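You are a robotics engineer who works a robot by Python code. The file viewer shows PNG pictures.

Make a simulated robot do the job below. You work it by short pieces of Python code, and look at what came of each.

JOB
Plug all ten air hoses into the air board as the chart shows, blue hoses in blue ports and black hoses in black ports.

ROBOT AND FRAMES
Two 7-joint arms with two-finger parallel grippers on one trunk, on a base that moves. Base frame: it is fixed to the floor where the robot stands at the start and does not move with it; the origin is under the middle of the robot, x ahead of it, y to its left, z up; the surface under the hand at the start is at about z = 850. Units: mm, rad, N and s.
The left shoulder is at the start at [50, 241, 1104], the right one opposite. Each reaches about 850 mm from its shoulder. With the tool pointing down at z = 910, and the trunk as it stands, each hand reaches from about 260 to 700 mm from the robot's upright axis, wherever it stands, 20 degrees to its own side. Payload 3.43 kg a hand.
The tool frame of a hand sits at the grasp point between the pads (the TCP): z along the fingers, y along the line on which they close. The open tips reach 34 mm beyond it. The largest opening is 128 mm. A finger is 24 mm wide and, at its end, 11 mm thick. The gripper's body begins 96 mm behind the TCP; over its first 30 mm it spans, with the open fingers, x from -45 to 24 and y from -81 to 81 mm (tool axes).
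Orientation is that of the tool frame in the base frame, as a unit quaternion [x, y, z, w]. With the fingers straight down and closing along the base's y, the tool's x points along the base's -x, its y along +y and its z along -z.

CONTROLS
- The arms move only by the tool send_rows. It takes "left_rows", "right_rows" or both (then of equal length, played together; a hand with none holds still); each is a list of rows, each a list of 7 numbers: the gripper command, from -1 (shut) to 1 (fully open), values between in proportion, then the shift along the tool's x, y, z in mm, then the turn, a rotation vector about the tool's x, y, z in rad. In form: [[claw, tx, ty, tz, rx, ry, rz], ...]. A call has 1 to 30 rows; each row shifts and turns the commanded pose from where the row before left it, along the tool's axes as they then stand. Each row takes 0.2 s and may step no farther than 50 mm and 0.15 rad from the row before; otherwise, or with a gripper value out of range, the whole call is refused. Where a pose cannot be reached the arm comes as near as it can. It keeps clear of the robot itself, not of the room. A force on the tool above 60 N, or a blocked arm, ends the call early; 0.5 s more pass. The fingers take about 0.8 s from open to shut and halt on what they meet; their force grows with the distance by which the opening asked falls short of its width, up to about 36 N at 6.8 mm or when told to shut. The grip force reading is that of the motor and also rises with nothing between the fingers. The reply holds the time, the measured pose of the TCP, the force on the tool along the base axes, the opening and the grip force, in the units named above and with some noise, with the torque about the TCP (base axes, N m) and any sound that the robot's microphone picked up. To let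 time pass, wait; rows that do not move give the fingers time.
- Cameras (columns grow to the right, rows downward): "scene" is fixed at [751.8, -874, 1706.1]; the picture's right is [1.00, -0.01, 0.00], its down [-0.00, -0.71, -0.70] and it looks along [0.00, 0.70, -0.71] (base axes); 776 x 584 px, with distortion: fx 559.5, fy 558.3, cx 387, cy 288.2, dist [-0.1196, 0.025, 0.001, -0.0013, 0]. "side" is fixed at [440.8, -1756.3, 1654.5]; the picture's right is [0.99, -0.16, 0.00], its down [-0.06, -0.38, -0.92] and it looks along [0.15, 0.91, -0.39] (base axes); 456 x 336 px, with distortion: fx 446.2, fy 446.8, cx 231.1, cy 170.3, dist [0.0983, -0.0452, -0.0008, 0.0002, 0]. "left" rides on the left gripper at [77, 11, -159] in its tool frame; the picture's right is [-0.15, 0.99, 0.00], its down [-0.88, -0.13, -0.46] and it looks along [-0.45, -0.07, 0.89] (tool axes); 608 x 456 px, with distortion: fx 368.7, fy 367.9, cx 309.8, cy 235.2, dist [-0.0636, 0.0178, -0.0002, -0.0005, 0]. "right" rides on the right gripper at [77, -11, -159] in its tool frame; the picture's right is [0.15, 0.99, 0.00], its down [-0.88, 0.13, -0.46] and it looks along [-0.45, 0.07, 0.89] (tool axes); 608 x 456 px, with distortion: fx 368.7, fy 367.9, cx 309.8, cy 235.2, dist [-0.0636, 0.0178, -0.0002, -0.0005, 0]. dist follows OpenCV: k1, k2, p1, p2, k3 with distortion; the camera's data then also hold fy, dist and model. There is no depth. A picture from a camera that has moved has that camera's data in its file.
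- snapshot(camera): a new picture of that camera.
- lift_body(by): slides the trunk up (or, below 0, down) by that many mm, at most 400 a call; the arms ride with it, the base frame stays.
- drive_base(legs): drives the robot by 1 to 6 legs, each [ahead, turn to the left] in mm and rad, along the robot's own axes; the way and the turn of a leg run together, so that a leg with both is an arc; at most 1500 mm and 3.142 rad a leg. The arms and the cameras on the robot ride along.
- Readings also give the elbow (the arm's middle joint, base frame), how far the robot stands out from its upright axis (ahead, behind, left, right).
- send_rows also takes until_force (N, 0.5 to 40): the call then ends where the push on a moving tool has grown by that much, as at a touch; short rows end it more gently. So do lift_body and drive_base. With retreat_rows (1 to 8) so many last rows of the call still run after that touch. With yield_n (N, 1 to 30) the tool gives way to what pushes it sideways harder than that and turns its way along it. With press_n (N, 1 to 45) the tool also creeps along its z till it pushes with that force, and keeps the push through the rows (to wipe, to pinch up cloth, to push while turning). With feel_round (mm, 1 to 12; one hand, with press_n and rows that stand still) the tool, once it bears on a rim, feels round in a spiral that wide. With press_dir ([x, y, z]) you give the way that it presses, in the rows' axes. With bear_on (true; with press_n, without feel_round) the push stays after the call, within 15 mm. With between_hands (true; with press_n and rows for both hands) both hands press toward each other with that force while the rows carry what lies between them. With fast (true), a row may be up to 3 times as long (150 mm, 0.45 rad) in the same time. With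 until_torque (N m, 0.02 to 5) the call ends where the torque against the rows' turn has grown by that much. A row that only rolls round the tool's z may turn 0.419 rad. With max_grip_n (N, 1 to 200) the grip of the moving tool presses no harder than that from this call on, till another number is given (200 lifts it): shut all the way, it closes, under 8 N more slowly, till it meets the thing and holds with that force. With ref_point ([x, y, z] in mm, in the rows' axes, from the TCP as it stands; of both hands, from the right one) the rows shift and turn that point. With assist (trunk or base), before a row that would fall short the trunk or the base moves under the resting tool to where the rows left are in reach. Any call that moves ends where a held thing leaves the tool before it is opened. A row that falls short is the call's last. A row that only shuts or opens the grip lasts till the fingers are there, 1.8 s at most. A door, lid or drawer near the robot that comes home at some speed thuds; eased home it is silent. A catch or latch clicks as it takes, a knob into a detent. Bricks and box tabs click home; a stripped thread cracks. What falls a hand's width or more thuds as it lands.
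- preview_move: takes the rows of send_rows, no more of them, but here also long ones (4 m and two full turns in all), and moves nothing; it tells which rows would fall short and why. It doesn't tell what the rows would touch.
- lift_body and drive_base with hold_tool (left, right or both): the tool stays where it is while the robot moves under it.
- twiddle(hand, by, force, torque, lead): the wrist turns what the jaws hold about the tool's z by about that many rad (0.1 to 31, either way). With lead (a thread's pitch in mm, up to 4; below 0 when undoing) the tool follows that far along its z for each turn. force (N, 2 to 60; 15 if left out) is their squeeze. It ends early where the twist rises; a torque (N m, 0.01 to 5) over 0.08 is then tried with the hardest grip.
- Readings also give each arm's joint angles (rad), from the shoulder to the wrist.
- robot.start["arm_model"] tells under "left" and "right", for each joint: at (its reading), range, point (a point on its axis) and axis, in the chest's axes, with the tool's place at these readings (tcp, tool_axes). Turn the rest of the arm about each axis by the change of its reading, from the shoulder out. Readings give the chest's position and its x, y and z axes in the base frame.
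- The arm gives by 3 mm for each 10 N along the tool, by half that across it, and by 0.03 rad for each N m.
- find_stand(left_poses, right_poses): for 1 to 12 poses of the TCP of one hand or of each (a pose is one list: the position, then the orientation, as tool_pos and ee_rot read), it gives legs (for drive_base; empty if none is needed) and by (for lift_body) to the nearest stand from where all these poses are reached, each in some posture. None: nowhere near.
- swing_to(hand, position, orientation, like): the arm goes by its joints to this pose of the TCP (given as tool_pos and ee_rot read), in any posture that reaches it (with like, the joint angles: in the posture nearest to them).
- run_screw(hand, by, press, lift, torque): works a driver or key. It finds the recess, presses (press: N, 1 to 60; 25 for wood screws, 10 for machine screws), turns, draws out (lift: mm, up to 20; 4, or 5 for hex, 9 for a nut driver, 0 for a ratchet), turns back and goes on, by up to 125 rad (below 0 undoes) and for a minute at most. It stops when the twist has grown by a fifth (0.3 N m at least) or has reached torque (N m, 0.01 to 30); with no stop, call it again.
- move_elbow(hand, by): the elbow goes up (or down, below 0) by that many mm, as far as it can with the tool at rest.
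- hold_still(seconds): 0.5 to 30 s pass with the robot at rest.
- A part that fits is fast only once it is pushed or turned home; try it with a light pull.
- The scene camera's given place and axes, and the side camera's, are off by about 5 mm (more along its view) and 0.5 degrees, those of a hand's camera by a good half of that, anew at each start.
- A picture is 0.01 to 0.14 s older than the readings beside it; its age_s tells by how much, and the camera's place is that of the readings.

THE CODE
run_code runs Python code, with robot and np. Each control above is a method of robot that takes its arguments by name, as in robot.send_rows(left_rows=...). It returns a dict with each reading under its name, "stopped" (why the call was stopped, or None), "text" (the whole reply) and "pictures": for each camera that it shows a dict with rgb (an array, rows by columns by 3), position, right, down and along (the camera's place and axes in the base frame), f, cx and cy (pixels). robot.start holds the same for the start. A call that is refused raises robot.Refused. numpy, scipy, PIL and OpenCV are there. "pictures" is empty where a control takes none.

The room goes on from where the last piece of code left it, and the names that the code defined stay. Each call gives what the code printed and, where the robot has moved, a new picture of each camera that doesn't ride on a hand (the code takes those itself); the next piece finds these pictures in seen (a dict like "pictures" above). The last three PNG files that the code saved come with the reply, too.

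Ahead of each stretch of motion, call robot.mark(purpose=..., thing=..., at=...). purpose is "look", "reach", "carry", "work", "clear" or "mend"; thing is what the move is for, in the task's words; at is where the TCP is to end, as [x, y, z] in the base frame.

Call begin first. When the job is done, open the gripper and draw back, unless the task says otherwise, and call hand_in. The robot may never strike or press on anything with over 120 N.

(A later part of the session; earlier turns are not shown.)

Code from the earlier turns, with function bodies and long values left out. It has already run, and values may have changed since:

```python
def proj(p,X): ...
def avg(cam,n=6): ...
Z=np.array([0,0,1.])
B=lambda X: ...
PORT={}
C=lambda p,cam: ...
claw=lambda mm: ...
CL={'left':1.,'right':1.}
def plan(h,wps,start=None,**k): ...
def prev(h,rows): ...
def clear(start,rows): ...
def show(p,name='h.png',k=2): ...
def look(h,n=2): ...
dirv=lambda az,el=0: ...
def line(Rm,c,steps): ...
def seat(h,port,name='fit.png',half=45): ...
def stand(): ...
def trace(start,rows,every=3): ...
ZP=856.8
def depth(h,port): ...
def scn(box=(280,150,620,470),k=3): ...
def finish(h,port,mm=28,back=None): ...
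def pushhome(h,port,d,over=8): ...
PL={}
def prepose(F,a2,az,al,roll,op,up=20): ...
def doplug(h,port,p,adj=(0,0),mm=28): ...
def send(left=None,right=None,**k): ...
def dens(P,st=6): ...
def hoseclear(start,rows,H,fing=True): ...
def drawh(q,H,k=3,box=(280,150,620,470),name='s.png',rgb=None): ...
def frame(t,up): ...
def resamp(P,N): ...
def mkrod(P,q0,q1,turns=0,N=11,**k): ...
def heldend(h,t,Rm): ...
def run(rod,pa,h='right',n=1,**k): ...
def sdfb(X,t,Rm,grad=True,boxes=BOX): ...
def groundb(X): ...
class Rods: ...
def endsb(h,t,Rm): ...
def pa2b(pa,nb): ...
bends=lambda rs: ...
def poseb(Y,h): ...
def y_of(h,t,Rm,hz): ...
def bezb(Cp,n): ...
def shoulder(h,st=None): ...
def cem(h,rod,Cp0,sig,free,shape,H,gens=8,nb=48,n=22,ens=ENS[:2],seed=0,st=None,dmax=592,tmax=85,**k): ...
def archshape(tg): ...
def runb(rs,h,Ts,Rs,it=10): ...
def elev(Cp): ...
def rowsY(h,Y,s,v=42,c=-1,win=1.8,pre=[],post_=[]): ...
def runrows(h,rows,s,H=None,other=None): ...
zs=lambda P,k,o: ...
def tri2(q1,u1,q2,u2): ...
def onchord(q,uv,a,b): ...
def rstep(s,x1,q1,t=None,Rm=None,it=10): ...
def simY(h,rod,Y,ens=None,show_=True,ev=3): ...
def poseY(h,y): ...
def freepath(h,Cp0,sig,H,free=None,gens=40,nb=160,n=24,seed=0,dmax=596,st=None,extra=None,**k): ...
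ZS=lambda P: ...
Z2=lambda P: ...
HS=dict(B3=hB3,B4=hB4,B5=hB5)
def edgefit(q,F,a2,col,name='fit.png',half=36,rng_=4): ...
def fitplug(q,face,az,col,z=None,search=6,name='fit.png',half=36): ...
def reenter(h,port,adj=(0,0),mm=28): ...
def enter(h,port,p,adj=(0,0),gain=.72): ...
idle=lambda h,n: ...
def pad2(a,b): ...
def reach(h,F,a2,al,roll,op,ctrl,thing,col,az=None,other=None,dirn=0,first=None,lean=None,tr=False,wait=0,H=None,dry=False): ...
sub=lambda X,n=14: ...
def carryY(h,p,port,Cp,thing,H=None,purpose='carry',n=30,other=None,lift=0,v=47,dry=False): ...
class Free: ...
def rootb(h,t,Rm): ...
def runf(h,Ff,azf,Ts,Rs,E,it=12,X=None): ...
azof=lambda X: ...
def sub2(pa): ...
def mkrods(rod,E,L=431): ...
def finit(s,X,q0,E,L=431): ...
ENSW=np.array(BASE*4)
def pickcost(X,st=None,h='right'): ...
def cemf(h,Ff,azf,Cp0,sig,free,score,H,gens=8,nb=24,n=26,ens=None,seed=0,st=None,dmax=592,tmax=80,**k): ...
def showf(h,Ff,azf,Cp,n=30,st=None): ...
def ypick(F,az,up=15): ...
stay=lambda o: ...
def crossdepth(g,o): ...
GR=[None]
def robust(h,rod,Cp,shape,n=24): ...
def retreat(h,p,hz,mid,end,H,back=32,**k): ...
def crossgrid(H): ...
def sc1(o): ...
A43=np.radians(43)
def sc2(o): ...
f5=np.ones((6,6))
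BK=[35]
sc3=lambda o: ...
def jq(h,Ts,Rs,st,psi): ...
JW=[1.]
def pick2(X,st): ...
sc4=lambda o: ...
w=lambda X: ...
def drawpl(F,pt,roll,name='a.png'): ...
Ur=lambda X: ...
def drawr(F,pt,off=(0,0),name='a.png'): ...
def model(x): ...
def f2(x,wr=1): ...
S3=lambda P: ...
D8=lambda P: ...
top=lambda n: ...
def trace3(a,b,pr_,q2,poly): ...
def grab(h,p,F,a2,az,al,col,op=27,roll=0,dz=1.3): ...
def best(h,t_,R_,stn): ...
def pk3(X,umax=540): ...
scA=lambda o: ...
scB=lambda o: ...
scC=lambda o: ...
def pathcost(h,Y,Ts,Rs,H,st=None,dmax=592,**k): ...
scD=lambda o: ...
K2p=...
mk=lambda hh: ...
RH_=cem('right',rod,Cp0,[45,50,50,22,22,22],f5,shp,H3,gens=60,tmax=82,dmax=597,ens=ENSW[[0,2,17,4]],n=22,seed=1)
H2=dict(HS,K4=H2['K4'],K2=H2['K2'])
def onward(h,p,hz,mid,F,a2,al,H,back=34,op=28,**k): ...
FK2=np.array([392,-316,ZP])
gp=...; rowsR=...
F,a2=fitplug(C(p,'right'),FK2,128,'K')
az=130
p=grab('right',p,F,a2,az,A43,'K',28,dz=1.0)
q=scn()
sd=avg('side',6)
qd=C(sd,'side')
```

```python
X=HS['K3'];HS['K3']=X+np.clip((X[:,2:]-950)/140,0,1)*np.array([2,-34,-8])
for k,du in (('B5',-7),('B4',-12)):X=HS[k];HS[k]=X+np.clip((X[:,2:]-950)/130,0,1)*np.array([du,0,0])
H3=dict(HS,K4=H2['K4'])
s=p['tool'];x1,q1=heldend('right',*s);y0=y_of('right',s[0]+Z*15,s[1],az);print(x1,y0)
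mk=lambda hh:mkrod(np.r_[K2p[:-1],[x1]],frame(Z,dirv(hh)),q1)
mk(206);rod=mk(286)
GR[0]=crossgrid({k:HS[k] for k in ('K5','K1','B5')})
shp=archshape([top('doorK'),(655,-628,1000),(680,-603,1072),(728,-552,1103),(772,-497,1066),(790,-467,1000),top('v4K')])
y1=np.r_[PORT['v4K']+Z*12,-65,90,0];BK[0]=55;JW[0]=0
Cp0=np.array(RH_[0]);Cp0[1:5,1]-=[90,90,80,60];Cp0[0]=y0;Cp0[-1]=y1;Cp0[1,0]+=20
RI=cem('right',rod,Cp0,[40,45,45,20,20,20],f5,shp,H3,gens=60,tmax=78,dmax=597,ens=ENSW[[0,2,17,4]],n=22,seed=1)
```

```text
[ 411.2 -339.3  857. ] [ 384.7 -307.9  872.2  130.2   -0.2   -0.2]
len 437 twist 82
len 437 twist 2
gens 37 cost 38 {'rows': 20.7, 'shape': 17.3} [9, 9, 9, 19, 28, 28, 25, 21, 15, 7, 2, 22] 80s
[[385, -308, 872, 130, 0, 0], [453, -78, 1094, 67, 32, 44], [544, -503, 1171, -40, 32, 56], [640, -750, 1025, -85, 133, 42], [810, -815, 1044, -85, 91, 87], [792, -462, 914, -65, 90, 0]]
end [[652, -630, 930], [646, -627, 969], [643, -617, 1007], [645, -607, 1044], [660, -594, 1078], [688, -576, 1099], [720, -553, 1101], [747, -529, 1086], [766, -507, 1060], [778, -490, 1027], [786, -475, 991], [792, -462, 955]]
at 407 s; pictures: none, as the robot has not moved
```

```python
for hh in (286,246,316):o=robust('right',mk(hh),RI[0],shp)
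carryY('right',p,'v4K',RI[0],'x',H3,lift=15,dry=True)
oo,rs=simY('right',rod,bezb(np.array(RI[0])[None],24)[0],ENSW[:1],ev=2)
Y=bezb(np.array(RI[0])[None],24)[0];Ts,Rs=poseb(Y,'right');x_=np.array([heldend('right',a,b)[0] for a,b in zip(Ts,Rs)]);print(np.round(np.linalg.norm(x_-top('doorK'),axis=1)))
qq_,el=jq('right',Ts[::2],Rs[::2],stand(),110);print(np.round(qq_,1),np.round(el))
```

```text
len 437 twist 2
shape [20, 16, 15, 28, 17, 21, 17, 15, 28, 19, 20, 19, 15, 29, 19, 20, 17, 15, 24, 19] cross [0, 0, 0, 0, 0, 0, 0, 0, 0, 0, 0, 0, 0, 0, 0, 0, 0, 0, 0, 0] bmax 51 mid [[649, -630, 969], [651, -625, 1008], [659, -617, 1045], [676, -603, 1078], [701, -581, 1097], [729, -557, 1100], [755, -532, 1086], [772, -509, 1060], [782, -490, 1027], [788, -474, 992]]
[[385, -308, 872, 130, 0, 0], [431, -251, 987, 86, 17, 23], [483, -315, 1055, 38, 34, 37], [541, -432, 1081, -5, 54, 46], [604, -555, 1076, -40, 74, 51], [670, -645, 1053, -63, 89, 54], [732, -675, 1020, -74, 96, 51], [779, -622, 978, -74, 94, 37], [792, -462, 914, -65, 90, 0]]
len 437 twist 42
shape [26, 19, 15, 33, 18, 28, 19, 15, 32, 20, 26, 19, 14, 35, 18, 26, 20, 15, 33, 18] cross [0, 0, 0, 0, 0, 0, 0, 0, 0, 0, 0, 0, 0, 0, 0, 0, 0, 0, 0, 0] bmax 59 mid [[648, -627, 969], [645, -618, 1007], [650, -608, 1045], [667, -595, 1077], [696, -576, 1097], [727, -556, 1099], [754, -534, 1085], [772, -513, 1059], [782, -494, 1026], [788, -476, 992]]
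[[385, -308, 872, 130, 0, 0], [431, -251, 987, 86, 17, 23], [483, -315, 1055, 38, 34, 37], [541, -432, 1081, -5, 54, 46], [604, -555, 1076, -40, 74, 51], [670, -645, 1053, -63, 89, 54], [732, -675, 1020, -74, 96, 51], [779, -622, 978, -74, 94, 37], [792, -462, 914, -65, 90, 0]]
len 437 twist -28
shape [17, 16, 15, 23, 17, 17, 16, 15, 24, 18, 18, 18, 15, 24, 19, 17, 16, 15, 20, 19] cross [0, 0, 0, 0, 0, 0, 0, 0, 0, 0, 0, 0, 0, 0, 0, 0, 0, 0, 0, 0] bmax 52 mid [[650, -631, 969], [654, -627, 1008], [664, -620, 1045], [680, -607, 1078], [704, -584, 1098], [731, -558, 1100], [755, -531, 1087], [772, -506, 1062], [782, -487, 1028], [788, -473, 993]]
[[385, -308, 872, 130, 0, 0], [431, -251, 987, 86, 17, 23], [483, -315, 1055, 38, 34, 37], [541, -432, 1081, -5, 54, 46], [604, -555, 1076, -40, 74, 51], [670, -645, 1053, -63, 89, 54], [732, -675, 1020, -74, 96, 51], [779, -622, 978, -74, 94, 37], [792, -462, 914, -65, 90, 0]]
rows 33
max u 927 min z 857.7 chart 241
hose clearance {'B3': (152, 'body', 3), 'B4': (26, 'f1', 33), 'B5': (62, 'f1', 33), 'K5': (131, 'body', 3), 'B2': (71, 'body', 1), 'B1': (26, 'f1', 30), 'K1': (101, 'f2', 33), 'K3': (44, 'f2', 33), 'K4': (68, 'body', 2)}
30 rows: every row is in reach
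[385, -308, 872, 130, 0, 0] [28, 53, 28, 9, 8, 17, 15, 17, 9, 9, 20, 22] [[606, -548, 956], [543, -470, 897], [471, -387, 860]]
[415, -253, 954, 101, 12, 16] [30, 46, 16, 6, 6, 14, 11, 10, 4, 2, 7, 26] [[604, -546, 971], [535, -453, 954], [466, -358, 950]]
[447, -263, 1015, 70, 23, 28] [25, 42, 18, 7, 6, 14, 5, 11, 7, 5, 8, 44] [[600, -554, 984], [521, -468, 980], [461, -371, 1002]]
[483, -315, 1055, 38, 34, 37] [21, 40, 20, 7, 6, 14, 13, 19, 18, 11, 10, 50] [[587, -573, 991], [488, -509, 994], [447, -414, 1039]]
[521, -391, 1076, 8, 47, 43] [18, 40, 21, 7, 5, 14, 24, 30, 25, 15, 11, 53] [[577, -593, 995], [467, -552, 1002], [448, -466, 1065]]
[562, -475, 1082, -18, 61, 48] [17, 42, 22, 7, 3, 19, 37, 39, 28, 16, 12, 54] [[570, -613, 993], [456, -589, 999], [467, -520, 1077]]
[604, -555, 1076, -40, 74, 51] [17, 45, 23, 7, 6, 30, 45, 41, 29, 16, 11, 51] [[566, -628, 988], [455, -609, 1001], [499, -570, 1086]]
[648, -621, 1062, -56, 85, 53] [17, 45, 22, 6, 18, 39, 46, 41, 28, 15, 7, 42] [[567, -638, 989], [467, -624, 1027], [542, -621, 1097]]
[692, -663, 1043, -68, 92, 54] [17, 43, 19, 1, 24, 41, 46, 41, 24, 11, 4, 30] [[570, -646, 995], [492, -656, 1065], [591, -667, 1099]]
[732, -675, 1020, -74, 96, 51] [17, 38, 13, 7, 27, 41, 46, 36, 20, 9, 3, 17] [[576, -653, 1005], [532, -686, 1093], [640, -689, 1093]]
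[766, -650, 993, -75, 95, 44] [16, 29, 8, 13, 28, 41, 45, 31, 18, 8, 2, 6] [[587, -655, 1019], [587, -691, 1115], [690, -674, 1083]]
[788, -581, 960, -72, 92, 28] [16, 11, 6, 17, 29, 40, 38, 27, 17, 8, 2, 5] [[610, -643, 1038], [658, -646, 1130], [742, -607, 1066]]
[792, -462, 914, -65, 90, 0] [9, 9, 10, 18, 27, 27, 25, 22, 16, 8, 3, 21] [[650, -610, 1045], [727, -557, 1100], [782, -491, 1027]]
end [[644, -619, 1007], [650, -610, 1045], [667, -598, 1078], [696, -580, 1098], [727, -557, 1100], [754, -532, 1086], [772, -509, 1060], [782, -491, 1027], [788, -476, 992]] bend 27 bmax 54
[382. 399. 409. 410. 403. 389. 368. 343. 314. 283. 251. 222. 196. 175. 160. 151. 146. 142. 139. 135. 131. 131. 142. 170. 221.]
[[ 1.8  0.9 -2.2  2.3 -1.3  0.5 -0.7]
 [ 2.   0.7 -2.   2.2 -1.2  0.7  0.1]
 [ 2.2  0.8 -2.   2.2 -0.9  0.8  0.5]
 [ 2.5  1.  -2.2  2.3 -0.8  0.8  0.8]
 [-3.1  1.1 -3.   2.3 -0.5  0.8  0.8]
 [-2.5  1.   2.6  2.3 -0.3  0.9  0.6]
 [-2.3  0.9  2.1  2.1 -0.2  1.   0.5]
 [-2.1  1.   1.9  1.9 -0.1  1.1  0.4]
 [-2.1  1.1  1.8  1.7 -0.1  1.2  0.4]
 [-2.1  1.2  1.7  1.5 -0.1  1.2  0.4]
 [-2.2  1.3  1.9  1.5 -0.2  1.1  0.6]
 [ 2.7  1.4 -3.   1.4 -0.3  1.1  0.9]
 [ 1.6  0.9 -2.   0.8 -0.5  1.5  1.4]] [[ 594. -724. 1204.]
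 [ 594. -673. 1268.]
 [ 575. -703. 1298.]
 [ 529. -781. 1314.]
 [ 442. -860. 1317.]
 [ 353. -897. 1310.]
 [ 311. -910. 1291.]
 [ 311. -920. 1265.]
 [ 334. -925. 1239.]
 [ 367. -923. 1221.]
 [ 411. -912. 1213.]
 [ 483. -873. 1212.]
 [ 594. -728. 1180.]]
at 407 s; pictures: scene, side
```

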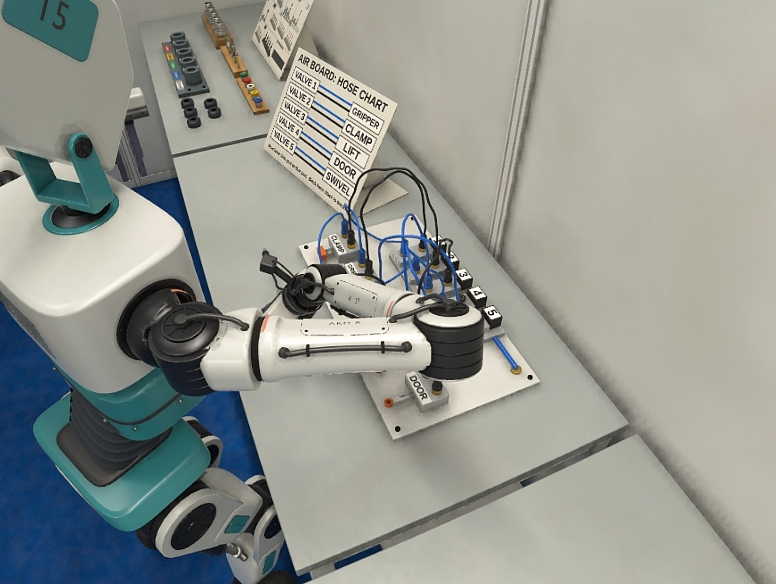

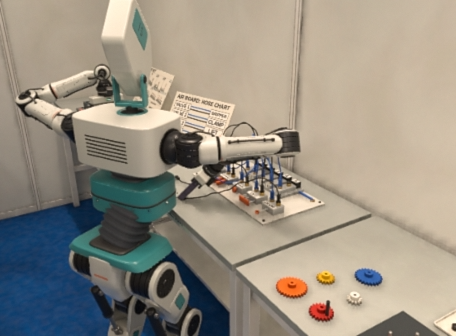

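```python
Cp=np.array(RI[0]);Cp[1,1]-=42;Cp[1,2]+=8
Y=bezb(Cp[None],24)[0];Ts,Rs=poseb(Y,'right');dm=np.linalg.norm(np.array([heldend('right',a,b)[0] for a,b in zip(Ts,Rs)])-top('doorK'),axis=1).max();print(dm)
o=robust('right',mk(270),Cp,shp);dev=np.linalg.norm(o[:,-1]-np.median(o[:,-1],0),axis=-1).mean(1).max();print(dev)
if dev<30 and dm<402:
    p=carryY('right',p,'v4K',Cp,'black air hose (door to valve 4)',H3,lift=15);q=scn()
```

```text
398.5487122439828
len 437 twist 18
shape [26, 20, 17, 36, 18, 33, 19, 15, 32, 16, 26, 17, 32, 38, 19, 29, 25, 17, 33, 17] cross [0, 0, 0, 0, 0, 0, 0, 0, 0, 0, 0, 0, 0, 0, 0, 0, 0, 0, 0, 0] bmax 68 mid [[647, -626, 969], [644, -614, 1006], [644, -600, 1042], [657, -585, 1075], [684, -568, 1097], [717, -548, 1100], [745, -527, 1087], [766, -507, 1061], [778, -488, 1029], [786, -473, 992]]
[[385, -308, 872, 130, 0, 0], [431, -267, 990, 86, 17, 23], [483, -331, 1058, 38, 34, 37], [541, -444, 1083, -5, 54, 46], [604, -562, 1077, -40, 74, 51], [670, -648, 1054, -63, 89, 54], [732, -676, 1020, -74, 96, 51], [779, -622, 978, -74, 94, 37], [792, -462, 914, -65, 90, 0]]
19.43999721592964
rows 33
max u 927 min z 857.7 chart 241
hose clearance {'B3': (155, 'body', 3), 'B4': (26, 'f1', 33), 'B5': (62, 'f1', 33), 'K5': (134, 'body', 3), 'B2': (71, 'body', 1), 'B1': (26, 'f1', 30), 'K1': (101, 'f2', 33), 'K3': (44, 'f2', 33), 'K4': (69, 'body', 1)}
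30 rows: every row is in reach
t 414.6 ['stops so far: 1']
   right [ 805.  -485.5  955.4] F [ 0.1 -0.3 -0.7] open 14.9 q [1.7, 0.88, -2.13, 0.81, -0.35, 1.44, 1.31] elb [ 598.4 -724.8 1191.7]
pnp [-1.2 -0.4 -0.   0.1  0.1  0.3] [('v4K', 0.2), ('v5K', 0.1)]
port seen-model [ 0.1 -0.1  0. ] score 30 tip-port(model) [-0.7 -0.1  8.4] axis [   0.3    0.5 -100. ]
at 415 s; pictures: scene, side, h.png, s.png
```

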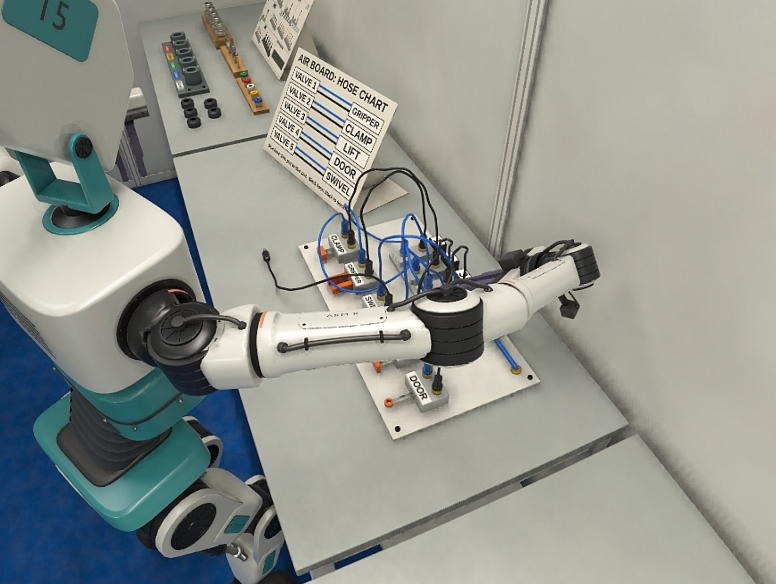

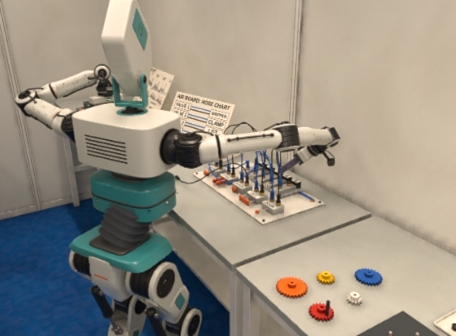

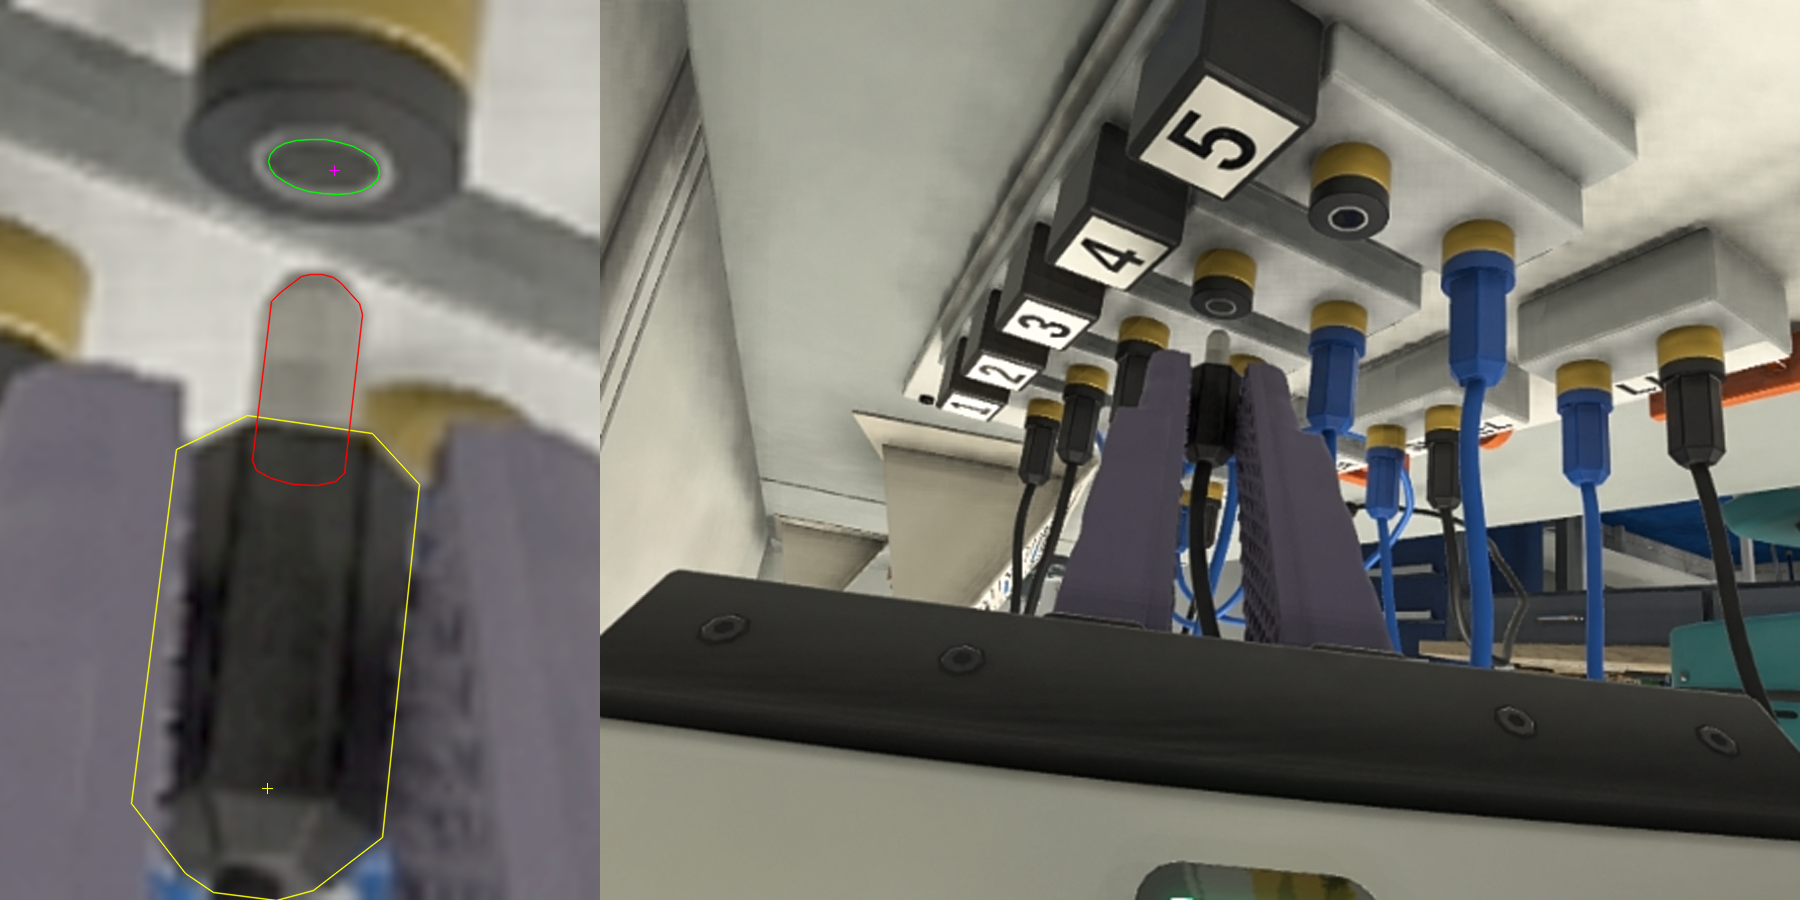

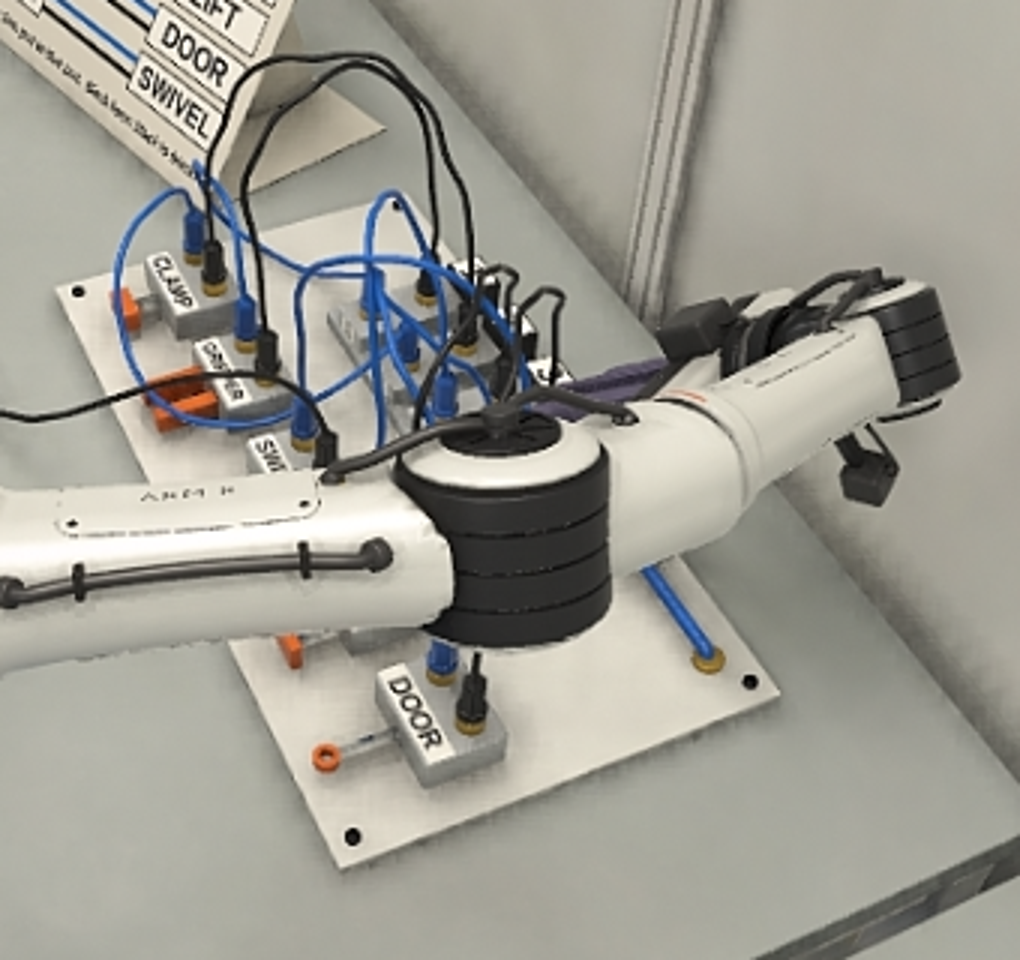

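```python
ok=doplug('right','v4K',p,adj=(-.2,-.1),mm=22);print(ok)
p=look('right');show(p);q=scn()
X=np.array([top('doorK'),[652,-631,969],[657,-629,1008],[668,-624,1045],[686,-612,1076],[711,-591,1094],[738,-566,1096],[762,-540,1082],[777,-515,1057],[785,-493,1025],[790,-475,991],top('v4K')]);HS['K2']=dens(X)
drawh(q,[HS[k] for k in ('K3','K2')],k=5,box=(380,205,520,355),name='s.png')
```

```text
t 416.3 ['stops so far: 1']
   right [ 804.4 -486.5  942.2] F [ 0.5 -1.9  5. ] open 14.9 q [1.66, 0.87, -2.12, 0.78, -0.35, 1.44, 1.29] elb [ 598.5 -719.4 1181.7]
tip-port [ 0.8 -0.5 -4.1]
pnp [-0.5 -0.5 -0.2 -0.   0.1 -0. ] [('v5K', 0.0)]
face-port [ 0.1 -0.2  8.6]
NO SNAP
False
at 416 s; pictures: scene, side, fit.png, h.png, s.png
```

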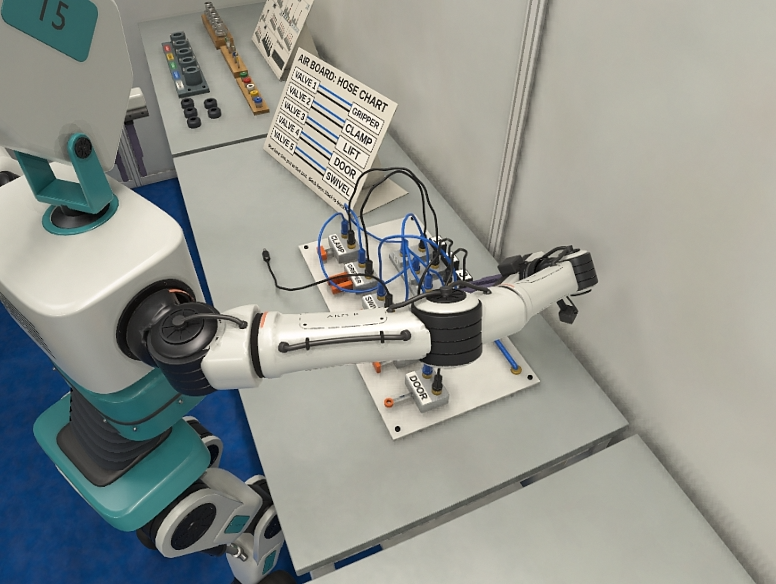

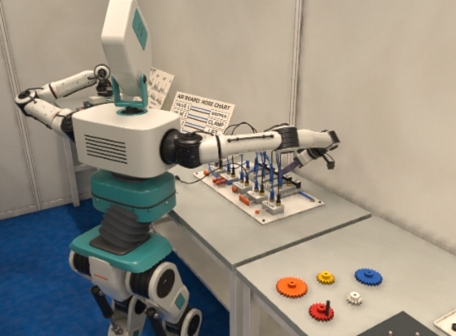

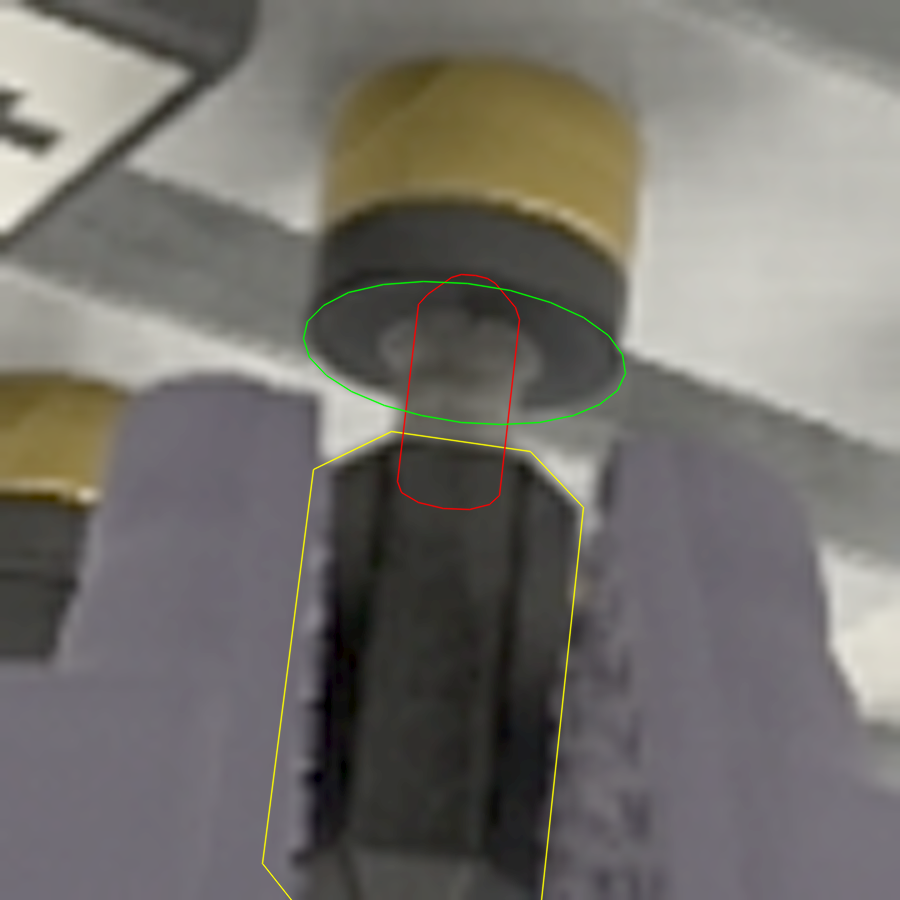

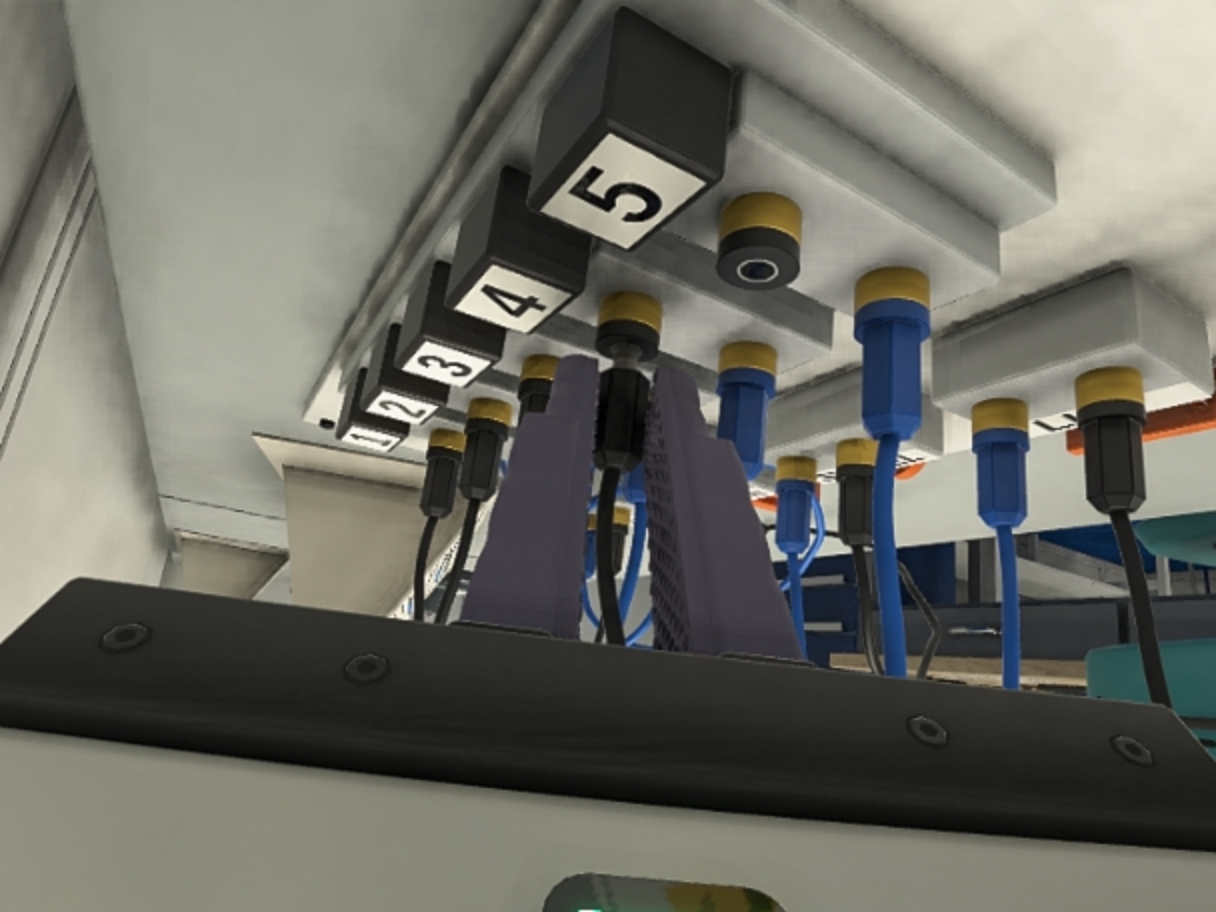

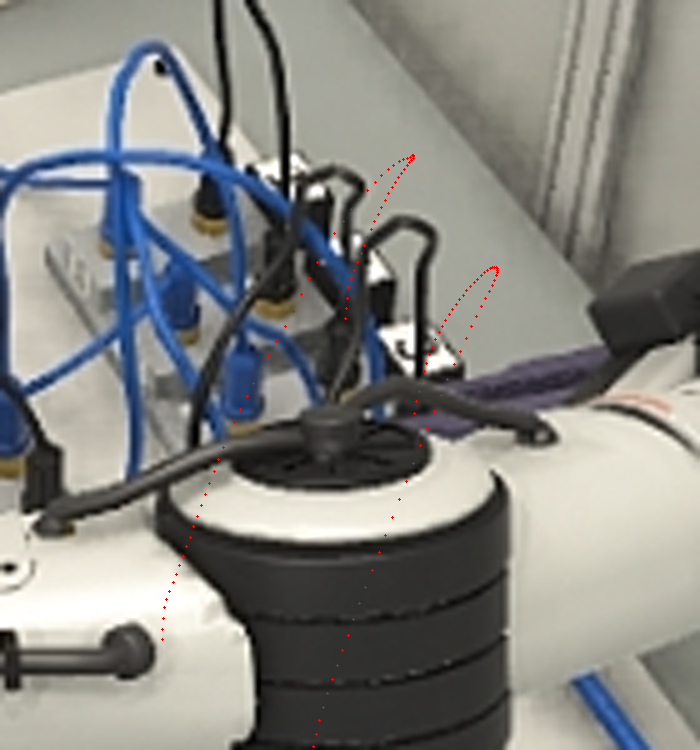

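```python
d=depth('right','v4K');r,d=pushhome('right','v4K',d)
if 'snap' in str(r.get('heard')):
    seat('right','v4K',name=None);finish('right','v4K',22)
p=look('right');show(p);q=scn()
```

```text
t 417.9 ['heard: snap', 'stops so far: 1']
   right [ 803.2 -486.1  932.9] F [-0.7 -5.1 18.1] open 14.9 q [1.62, 0.86, -2.11, 0.75, -0.33, 1.45, 1.26] elb [ 599.4 -715.5 1171.8]
tip-port [  0.9   0.2 -13.6] heard snap
pnp [-0.7 -0.3  0.2 -0.1  0.1 -0. ] [('v5K', 0.0)]
face-port [ 0.1 -0.2 -0.3]
t 418.6 ['stops so far: 1']
   right [ 802.7 -485.5  933.1] F [ 2.8  0.5 -7.1] open 14.9 q [1.65, 0.87, -2.12, 0.8, -0.36, 1.42, 1.29] elb [ 595.1 -719.5 1180. ]
pull -7.1 tip-port [  1.    0.6 -13.5]
t 420.2 ['stops so far: 1']
   right [ 804.7 -484.8  934.7] F [-0.8 -0.5  0.8] open 22.3 q [1.65, 0.87, -2.12, 0.8, -0.36, 1.42, 1.3] elb [ 596.8 -719.5 1179.1]
at 420 s; pictures: scene, side, h.png, s.png
```

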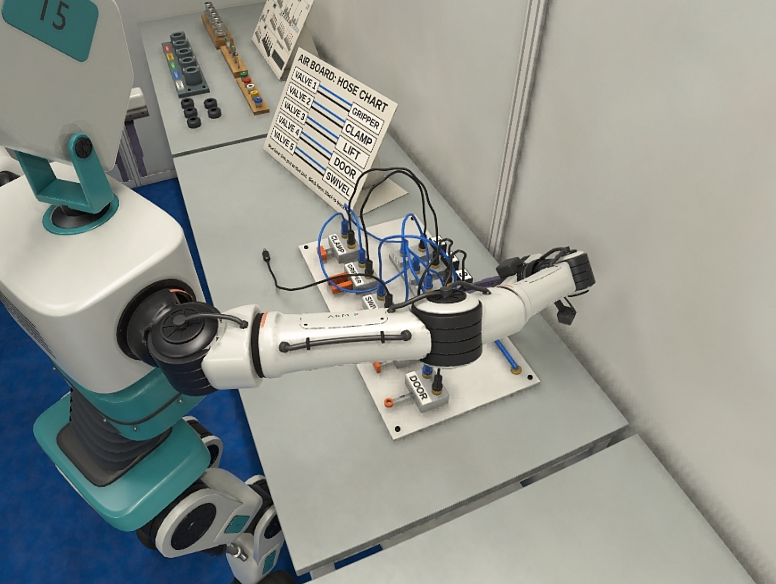

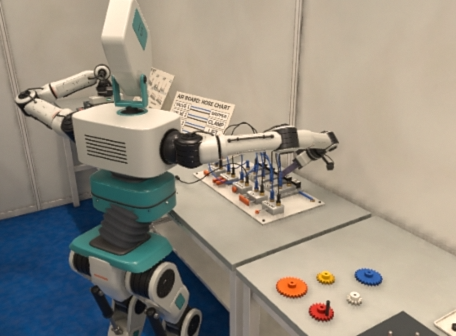

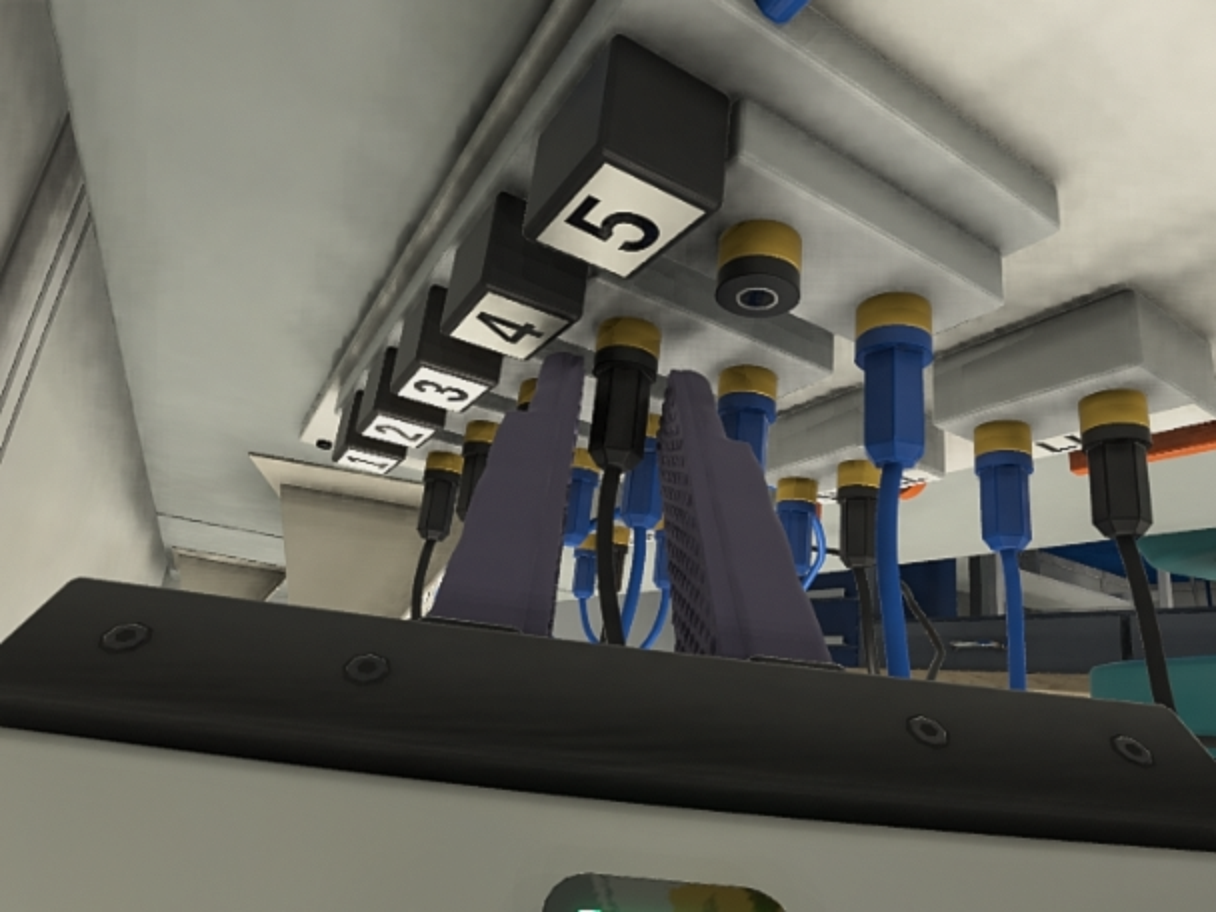

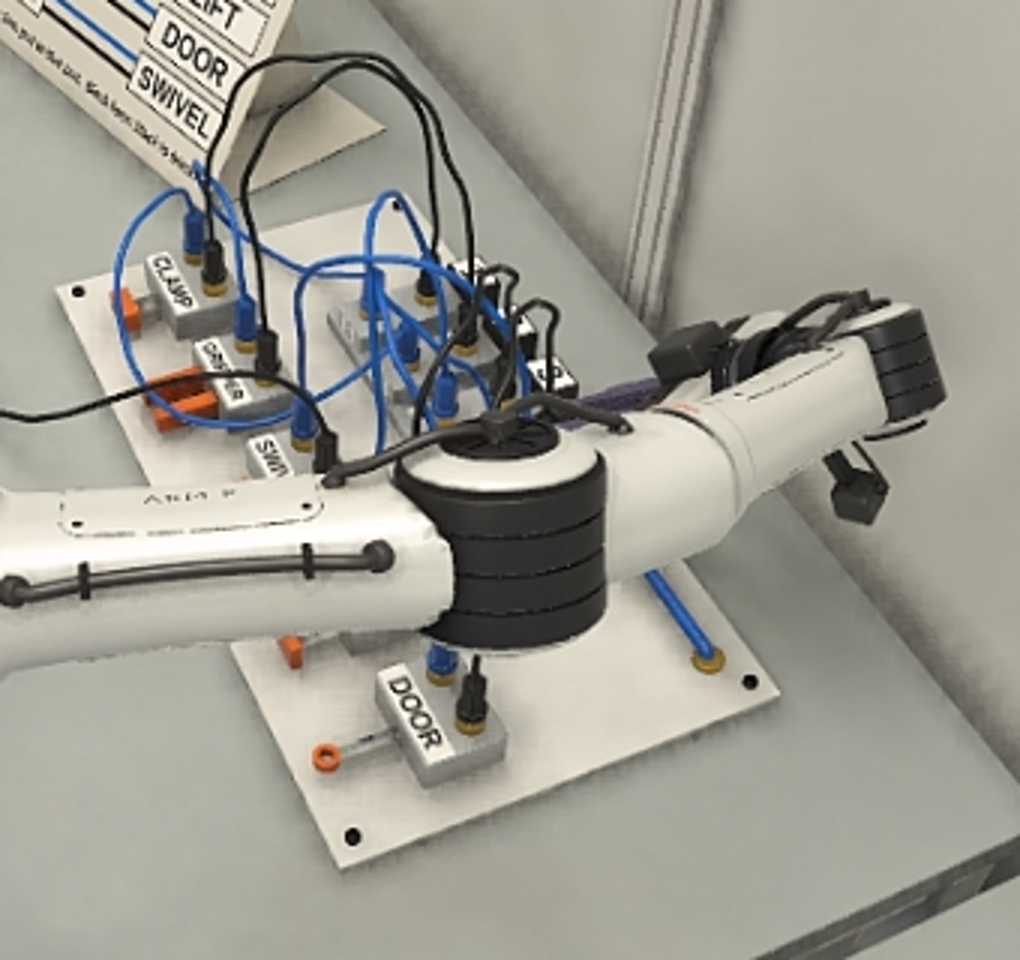

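```python
def nudge(k,dpx):
    X=HS[k];c=X[np.argmax(X[:,2])];J=np.array([proj(q,B(c+e))-proj(q,B(c)) for e in np.eye(3)[:2]]).T;d=np.linalg.solve(J,np.array(dpx)/5);print(k,d);HS[k]=X+np.clip((X[:,2:]-950)/140,0,1)*np.r_[d,0]
nudge('K3',(-58,12));nudge('K2',(-72,-28))
drawh(q,[HS[k] for k in ('K3','K2')],k=5,box=(380,205,520,355),name='s.png')
H2=dict(HS,K4=H2['K4']);FK4,aK4=PL['K4x'];BK[0]=20
rowsR,gp,ok=onward('right',p,-65,[[860,-600,1120,-45,62,10],[740,-520,1280,5,40,10],[560,-340,1230,45,22,10],[490,-190,1050,72,10,5]],FK4,aK4,A43,H2)
```

```text
K3 [-20.6   2.2]
K2 [-14.6  20.1]
cost 16 {'rows': 14.1, 'smooth': 2.0} [[804, -484, 919, -65, 89, 0], [868, -630, 1108, -43, 59, 28], [771, -483, 1220, -19, 51, 21], [662, -334, 1179, 15, 33, 19], [565, -223, 1048, 50, 15, 13], [477, -120, 902, 84, 0, 0]]
25
max u 939 min z 877.1 chart 177
hose clearance {'B3': (87, 'f1', 19), 'B4': (21, 'f1', 1), 'B5': (39, 'f1', 13), 'K5': (56, 'f1', 17), 'B2': (34, 'f1', 20), 'B1': (38, 'f1', 1), 'K1': (88, 'f1', 19), 'K3': (47, 'f2', 1), 'K2': (7, 'f1', 1), 'K4': (22, 'f1', 25)}
   4 tip [ 812.6 -513.4  988.3] wrist [ 878.3 -671.4 1197.2]
   8 tip [ 788.5 -518.6 1121. ] wrist [ 808.4 -631.7 1365.4]
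   12 tip [ 701.6 -418.2 1157.4] wrist [ 693.3 -506.5 1412.5]
   16 tip [ 608.4 -305.7 1102.9] wrist [ 571.6 -403.1 1352. ]
   20 tip [ 528.5 -209.  1000. ] wrist [ 485.5 -350.5 1225.9]
   24 tip [ 474.9 -140.8  890.6] wrist [ 456.9 -324.  1088.1]
26 rows: every row is in reach
at 420 s; pictures: scene, side, s.png
```

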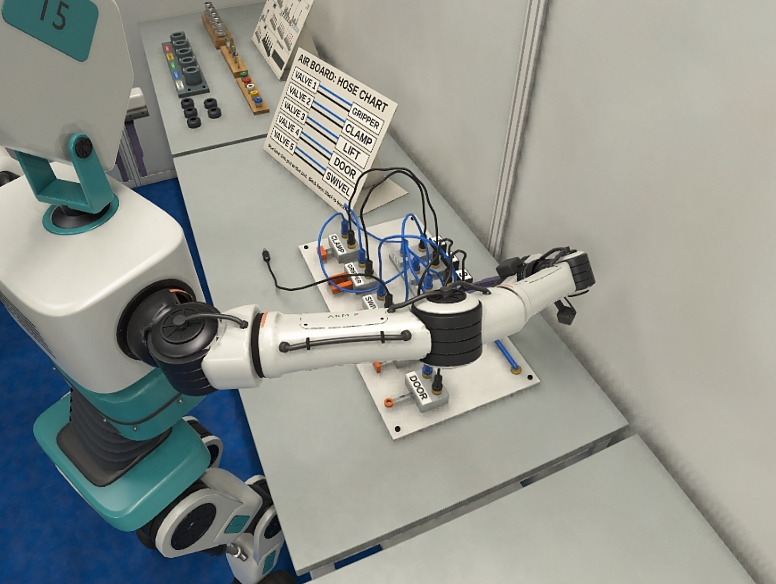

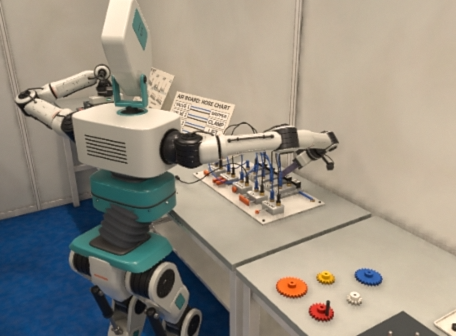

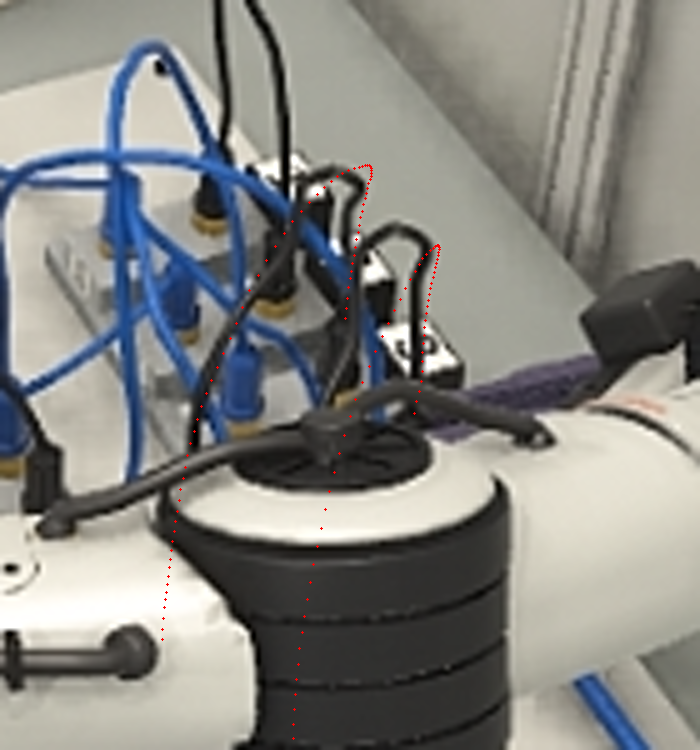

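```python
robot.mark(purpose='reach',thing='loose plug of the black air hose (swivel)',at=B(gp).tolist())
r=send(right=rowsR);p=look('right');F,a2=fitplug(C(p,'right'),FK4,aK4,'K');show(p);q=scn()
```

```text
t 425.6 ['stops so far: 1']
   right [ 469.6 -165.   918.4] F [-0.1  0.2 -0.2] open 28.4 q [1.82, 0.29, -2.11, 2.08, -2.46, 0.64, 1.36] elb [ 594.8 -546.5 1239.7]
plug face [ 475.7 -125.5  856.8] az 84.7 score 869
edge fit [ 475.9 -124.9  856.8] az 84.7 score 0.77
at 426 s; pictures: scene, side, fit.png, h.png, s.png
```

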